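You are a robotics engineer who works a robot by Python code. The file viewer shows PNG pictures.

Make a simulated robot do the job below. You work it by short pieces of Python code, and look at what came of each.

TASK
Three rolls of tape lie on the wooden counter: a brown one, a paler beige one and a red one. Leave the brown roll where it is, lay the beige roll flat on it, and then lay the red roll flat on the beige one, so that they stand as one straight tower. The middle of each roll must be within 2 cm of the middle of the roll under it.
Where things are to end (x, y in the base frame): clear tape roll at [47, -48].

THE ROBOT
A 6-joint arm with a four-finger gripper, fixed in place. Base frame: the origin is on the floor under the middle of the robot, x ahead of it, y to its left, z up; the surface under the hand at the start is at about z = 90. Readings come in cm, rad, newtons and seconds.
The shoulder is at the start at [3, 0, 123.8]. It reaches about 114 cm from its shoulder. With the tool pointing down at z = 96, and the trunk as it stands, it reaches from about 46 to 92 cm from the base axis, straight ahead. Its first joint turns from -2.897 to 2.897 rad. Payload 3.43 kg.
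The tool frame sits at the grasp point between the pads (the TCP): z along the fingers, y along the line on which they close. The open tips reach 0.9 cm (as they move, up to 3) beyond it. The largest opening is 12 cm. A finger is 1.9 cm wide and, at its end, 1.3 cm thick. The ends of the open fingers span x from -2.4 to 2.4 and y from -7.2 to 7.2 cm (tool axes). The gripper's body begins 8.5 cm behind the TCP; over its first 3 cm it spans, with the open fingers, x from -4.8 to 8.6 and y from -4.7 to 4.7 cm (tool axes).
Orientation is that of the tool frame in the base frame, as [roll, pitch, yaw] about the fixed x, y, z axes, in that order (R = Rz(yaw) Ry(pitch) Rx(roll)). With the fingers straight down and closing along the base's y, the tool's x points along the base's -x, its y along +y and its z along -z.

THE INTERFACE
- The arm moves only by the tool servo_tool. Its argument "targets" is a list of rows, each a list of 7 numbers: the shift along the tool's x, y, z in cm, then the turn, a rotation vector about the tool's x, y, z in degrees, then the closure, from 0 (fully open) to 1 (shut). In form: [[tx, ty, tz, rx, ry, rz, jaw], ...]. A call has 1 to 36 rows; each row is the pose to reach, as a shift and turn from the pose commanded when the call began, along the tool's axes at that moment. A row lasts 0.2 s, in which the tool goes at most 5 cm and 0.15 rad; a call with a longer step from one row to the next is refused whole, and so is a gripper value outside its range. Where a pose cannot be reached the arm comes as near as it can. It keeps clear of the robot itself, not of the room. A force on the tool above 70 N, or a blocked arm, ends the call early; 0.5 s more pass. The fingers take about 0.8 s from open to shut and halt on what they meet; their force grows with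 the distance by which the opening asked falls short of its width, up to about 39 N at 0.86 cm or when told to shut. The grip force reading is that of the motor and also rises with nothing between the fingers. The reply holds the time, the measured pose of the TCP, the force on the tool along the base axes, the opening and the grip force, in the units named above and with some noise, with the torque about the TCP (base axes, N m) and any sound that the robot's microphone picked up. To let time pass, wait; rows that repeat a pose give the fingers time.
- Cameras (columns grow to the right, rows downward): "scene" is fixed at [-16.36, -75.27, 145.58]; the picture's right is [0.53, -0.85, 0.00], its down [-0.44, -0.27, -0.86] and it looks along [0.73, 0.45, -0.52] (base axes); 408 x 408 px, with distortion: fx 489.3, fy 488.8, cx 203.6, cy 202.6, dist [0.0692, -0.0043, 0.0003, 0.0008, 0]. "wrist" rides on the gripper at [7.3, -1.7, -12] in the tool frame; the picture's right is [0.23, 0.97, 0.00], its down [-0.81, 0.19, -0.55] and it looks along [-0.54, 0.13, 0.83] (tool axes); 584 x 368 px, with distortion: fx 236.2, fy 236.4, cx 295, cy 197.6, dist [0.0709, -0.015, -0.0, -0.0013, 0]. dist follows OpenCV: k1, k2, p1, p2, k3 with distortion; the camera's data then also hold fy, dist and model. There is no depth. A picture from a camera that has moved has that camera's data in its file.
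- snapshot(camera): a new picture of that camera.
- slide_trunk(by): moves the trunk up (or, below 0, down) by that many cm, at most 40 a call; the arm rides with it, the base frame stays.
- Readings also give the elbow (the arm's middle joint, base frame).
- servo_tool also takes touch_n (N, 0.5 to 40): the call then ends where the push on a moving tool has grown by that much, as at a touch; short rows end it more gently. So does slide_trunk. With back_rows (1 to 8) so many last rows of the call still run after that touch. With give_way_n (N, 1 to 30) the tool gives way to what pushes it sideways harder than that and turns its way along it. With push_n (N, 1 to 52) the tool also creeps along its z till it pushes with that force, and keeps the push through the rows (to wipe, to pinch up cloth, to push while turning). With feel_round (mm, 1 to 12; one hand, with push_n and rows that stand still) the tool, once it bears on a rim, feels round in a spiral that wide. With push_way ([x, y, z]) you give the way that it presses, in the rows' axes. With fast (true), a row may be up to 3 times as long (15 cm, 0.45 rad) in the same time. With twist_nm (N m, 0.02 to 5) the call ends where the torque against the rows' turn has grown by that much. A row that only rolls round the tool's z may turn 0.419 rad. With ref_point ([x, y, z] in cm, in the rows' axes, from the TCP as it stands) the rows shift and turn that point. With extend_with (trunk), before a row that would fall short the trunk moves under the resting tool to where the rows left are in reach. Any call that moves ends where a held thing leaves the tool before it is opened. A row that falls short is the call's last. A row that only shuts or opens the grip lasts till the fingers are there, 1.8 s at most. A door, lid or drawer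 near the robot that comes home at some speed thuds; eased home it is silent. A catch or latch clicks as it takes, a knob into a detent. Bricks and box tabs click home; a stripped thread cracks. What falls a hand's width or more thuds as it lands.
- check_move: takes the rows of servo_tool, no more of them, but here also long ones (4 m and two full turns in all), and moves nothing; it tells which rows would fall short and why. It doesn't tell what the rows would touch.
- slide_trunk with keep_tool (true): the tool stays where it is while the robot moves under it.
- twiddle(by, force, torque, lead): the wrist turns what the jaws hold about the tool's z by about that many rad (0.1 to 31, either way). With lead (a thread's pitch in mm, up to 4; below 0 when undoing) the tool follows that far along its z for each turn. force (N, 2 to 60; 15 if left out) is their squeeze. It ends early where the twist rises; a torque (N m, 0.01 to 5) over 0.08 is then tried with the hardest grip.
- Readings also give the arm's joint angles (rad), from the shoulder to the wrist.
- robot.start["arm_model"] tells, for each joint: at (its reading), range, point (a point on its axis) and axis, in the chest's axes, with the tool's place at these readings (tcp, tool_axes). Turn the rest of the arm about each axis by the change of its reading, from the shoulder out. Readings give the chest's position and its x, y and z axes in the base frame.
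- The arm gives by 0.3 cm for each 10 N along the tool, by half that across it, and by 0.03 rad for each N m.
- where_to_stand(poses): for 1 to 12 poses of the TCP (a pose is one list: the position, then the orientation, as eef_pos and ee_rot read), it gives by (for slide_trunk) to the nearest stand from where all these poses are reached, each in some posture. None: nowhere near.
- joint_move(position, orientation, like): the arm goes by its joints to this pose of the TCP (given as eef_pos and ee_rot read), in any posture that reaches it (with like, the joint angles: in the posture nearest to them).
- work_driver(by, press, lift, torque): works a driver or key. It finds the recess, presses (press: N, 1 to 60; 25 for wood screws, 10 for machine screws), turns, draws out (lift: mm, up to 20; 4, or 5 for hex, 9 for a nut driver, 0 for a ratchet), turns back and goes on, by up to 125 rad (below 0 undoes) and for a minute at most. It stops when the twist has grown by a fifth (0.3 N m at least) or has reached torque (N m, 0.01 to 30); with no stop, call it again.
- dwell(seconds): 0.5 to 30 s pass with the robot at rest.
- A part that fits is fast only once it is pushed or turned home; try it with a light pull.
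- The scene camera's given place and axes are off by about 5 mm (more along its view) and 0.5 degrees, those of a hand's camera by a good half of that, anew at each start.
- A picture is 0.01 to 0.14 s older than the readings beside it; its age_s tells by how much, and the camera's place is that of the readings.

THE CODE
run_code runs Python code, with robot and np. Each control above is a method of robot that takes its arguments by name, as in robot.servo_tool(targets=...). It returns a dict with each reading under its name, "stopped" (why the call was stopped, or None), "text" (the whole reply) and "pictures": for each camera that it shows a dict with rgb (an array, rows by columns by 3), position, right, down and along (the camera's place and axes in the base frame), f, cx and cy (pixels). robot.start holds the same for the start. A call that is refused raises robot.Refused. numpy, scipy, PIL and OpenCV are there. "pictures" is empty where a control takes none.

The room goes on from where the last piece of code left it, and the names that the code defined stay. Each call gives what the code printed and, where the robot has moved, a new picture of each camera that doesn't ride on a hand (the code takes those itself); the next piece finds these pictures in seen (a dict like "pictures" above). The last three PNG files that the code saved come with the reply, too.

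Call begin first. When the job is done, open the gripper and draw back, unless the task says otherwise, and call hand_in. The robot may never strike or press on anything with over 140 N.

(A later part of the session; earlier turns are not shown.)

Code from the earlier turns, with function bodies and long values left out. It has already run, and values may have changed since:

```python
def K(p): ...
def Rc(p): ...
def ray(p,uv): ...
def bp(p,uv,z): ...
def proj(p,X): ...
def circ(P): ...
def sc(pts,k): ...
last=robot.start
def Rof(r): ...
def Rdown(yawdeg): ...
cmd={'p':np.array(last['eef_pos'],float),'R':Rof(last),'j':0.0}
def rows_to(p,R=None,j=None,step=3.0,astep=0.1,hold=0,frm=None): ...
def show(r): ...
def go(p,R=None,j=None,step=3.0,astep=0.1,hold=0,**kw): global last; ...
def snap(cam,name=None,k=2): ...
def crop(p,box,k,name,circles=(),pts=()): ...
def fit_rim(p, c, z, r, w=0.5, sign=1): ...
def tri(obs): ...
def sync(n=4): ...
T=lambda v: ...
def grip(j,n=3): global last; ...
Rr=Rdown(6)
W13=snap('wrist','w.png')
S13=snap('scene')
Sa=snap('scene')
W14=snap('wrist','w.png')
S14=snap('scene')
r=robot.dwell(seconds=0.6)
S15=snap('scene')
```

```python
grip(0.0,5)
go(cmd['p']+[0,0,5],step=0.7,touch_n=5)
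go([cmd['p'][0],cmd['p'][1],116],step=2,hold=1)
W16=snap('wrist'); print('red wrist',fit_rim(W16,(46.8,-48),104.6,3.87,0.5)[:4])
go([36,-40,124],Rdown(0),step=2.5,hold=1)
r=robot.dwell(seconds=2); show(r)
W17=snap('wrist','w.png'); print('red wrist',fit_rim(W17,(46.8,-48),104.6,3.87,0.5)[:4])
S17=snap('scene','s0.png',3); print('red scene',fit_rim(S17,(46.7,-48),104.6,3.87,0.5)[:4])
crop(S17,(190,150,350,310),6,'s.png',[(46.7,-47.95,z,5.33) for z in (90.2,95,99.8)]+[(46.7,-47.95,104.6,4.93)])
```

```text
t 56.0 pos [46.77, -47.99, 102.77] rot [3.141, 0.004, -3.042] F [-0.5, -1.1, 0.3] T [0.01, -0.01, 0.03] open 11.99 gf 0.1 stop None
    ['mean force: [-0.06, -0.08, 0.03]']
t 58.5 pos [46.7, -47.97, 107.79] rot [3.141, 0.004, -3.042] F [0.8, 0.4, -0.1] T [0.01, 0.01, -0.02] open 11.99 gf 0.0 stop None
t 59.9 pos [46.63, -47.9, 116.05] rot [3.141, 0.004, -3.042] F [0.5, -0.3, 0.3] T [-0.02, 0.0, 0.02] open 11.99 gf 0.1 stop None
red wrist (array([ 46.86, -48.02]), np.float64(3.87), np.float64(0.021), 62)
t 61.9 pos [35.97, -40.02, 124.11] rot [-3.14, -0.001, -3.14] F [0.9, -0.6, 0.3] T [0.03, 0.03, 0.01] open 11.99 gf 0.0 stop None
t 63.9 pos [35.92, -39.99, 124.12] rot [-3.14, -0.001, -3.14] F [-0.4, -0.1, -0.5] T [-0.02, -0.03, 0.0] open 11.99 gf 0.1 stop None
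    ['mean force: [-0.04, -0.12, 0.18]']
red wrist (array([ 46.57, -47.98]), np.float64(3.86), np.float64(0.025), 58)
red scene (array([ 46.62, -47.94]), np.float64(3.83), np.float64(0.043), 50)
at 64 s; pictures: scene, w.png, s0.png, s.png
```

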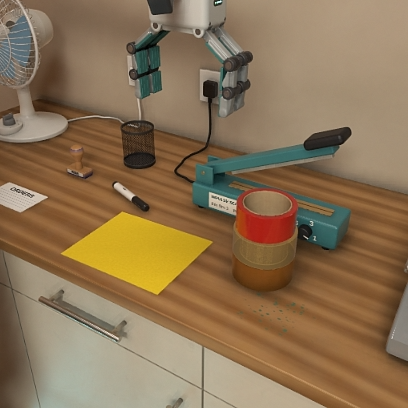

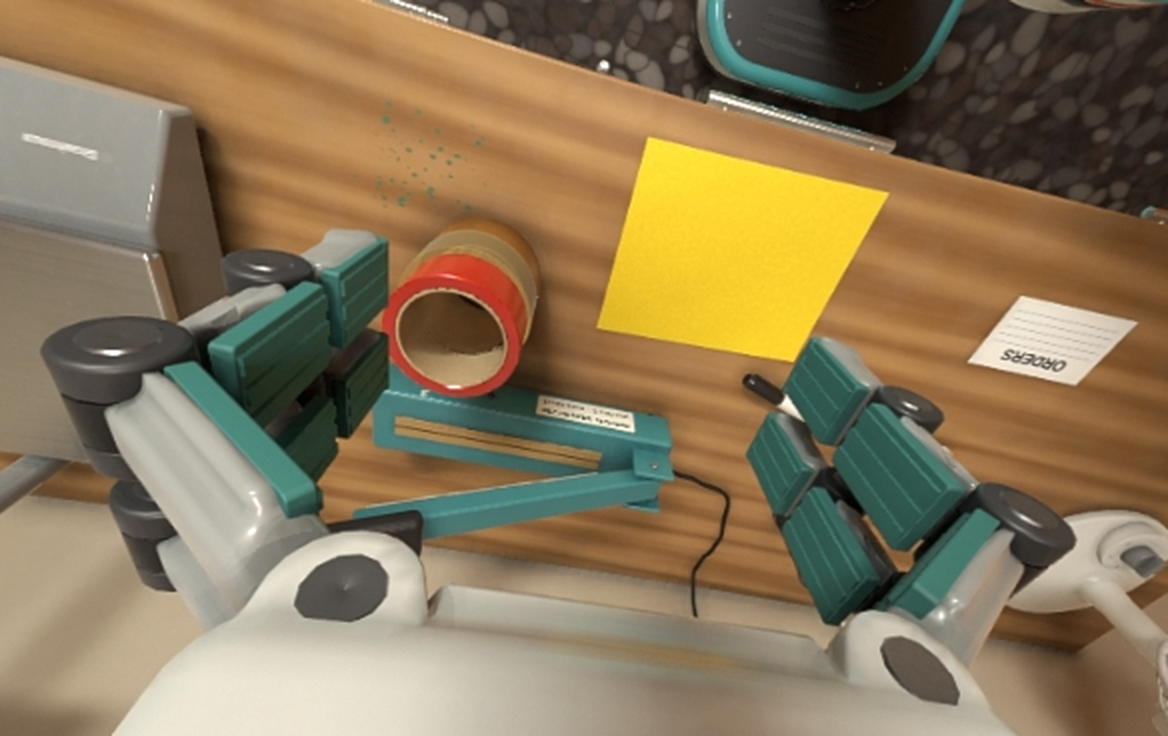

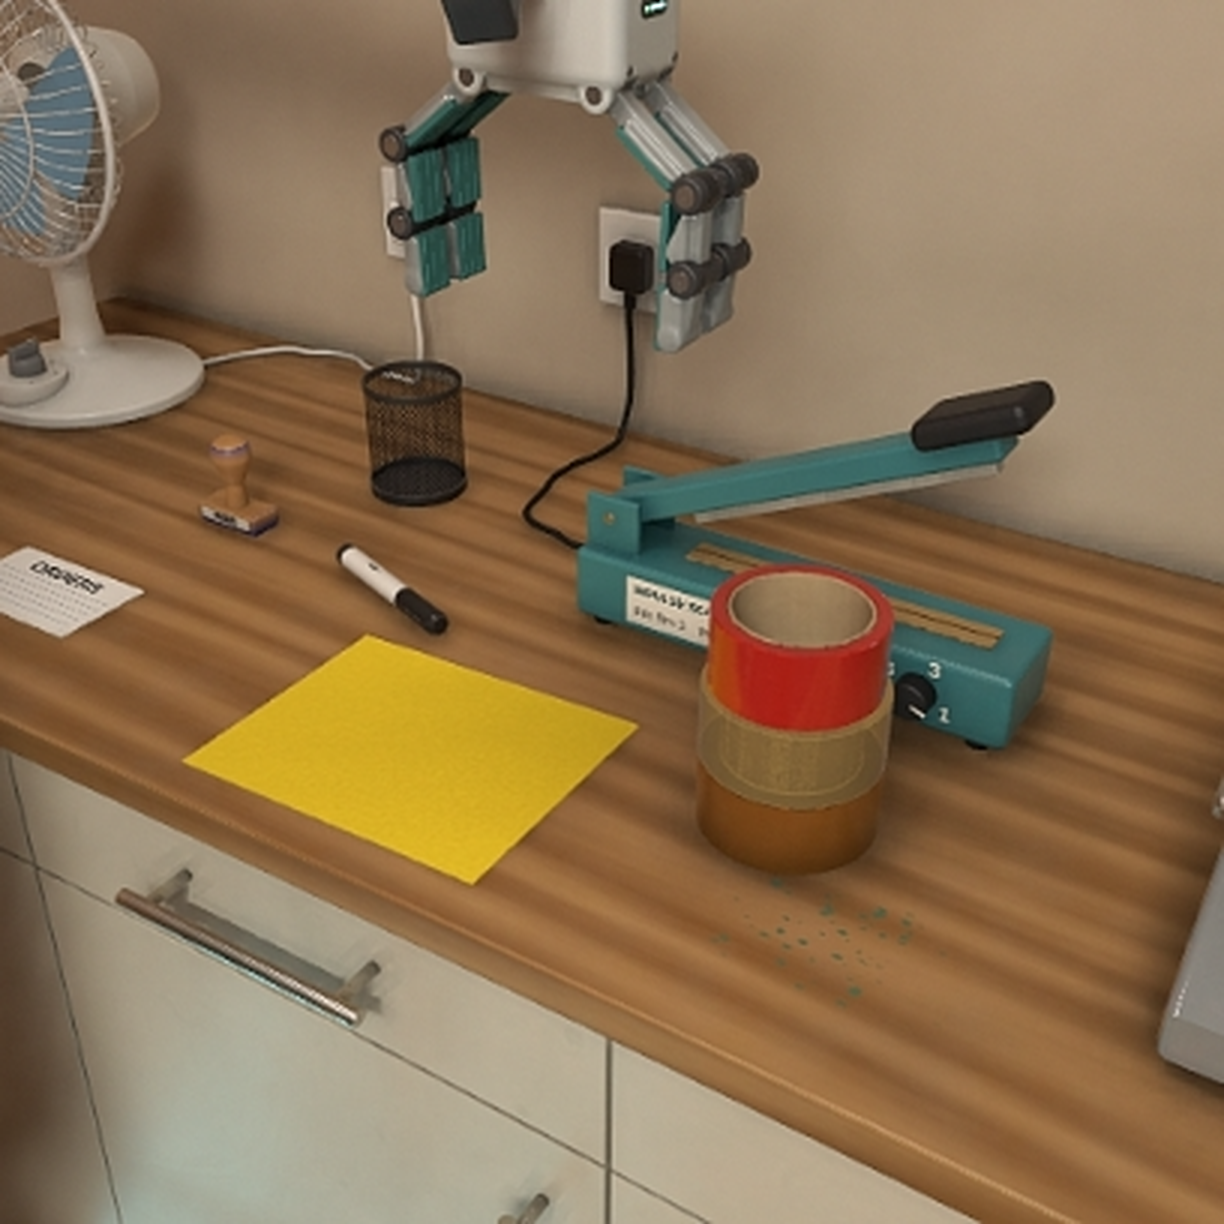

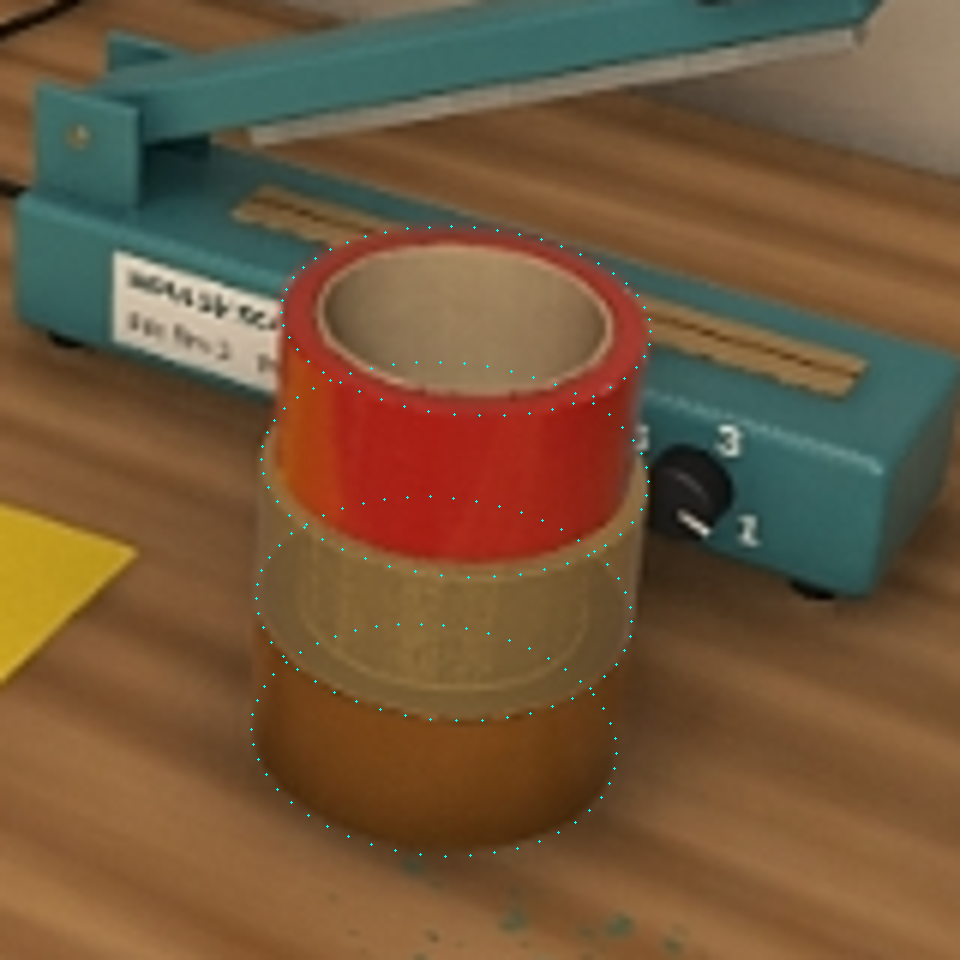

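Request:
hand_in()

```text
Handed in.
```

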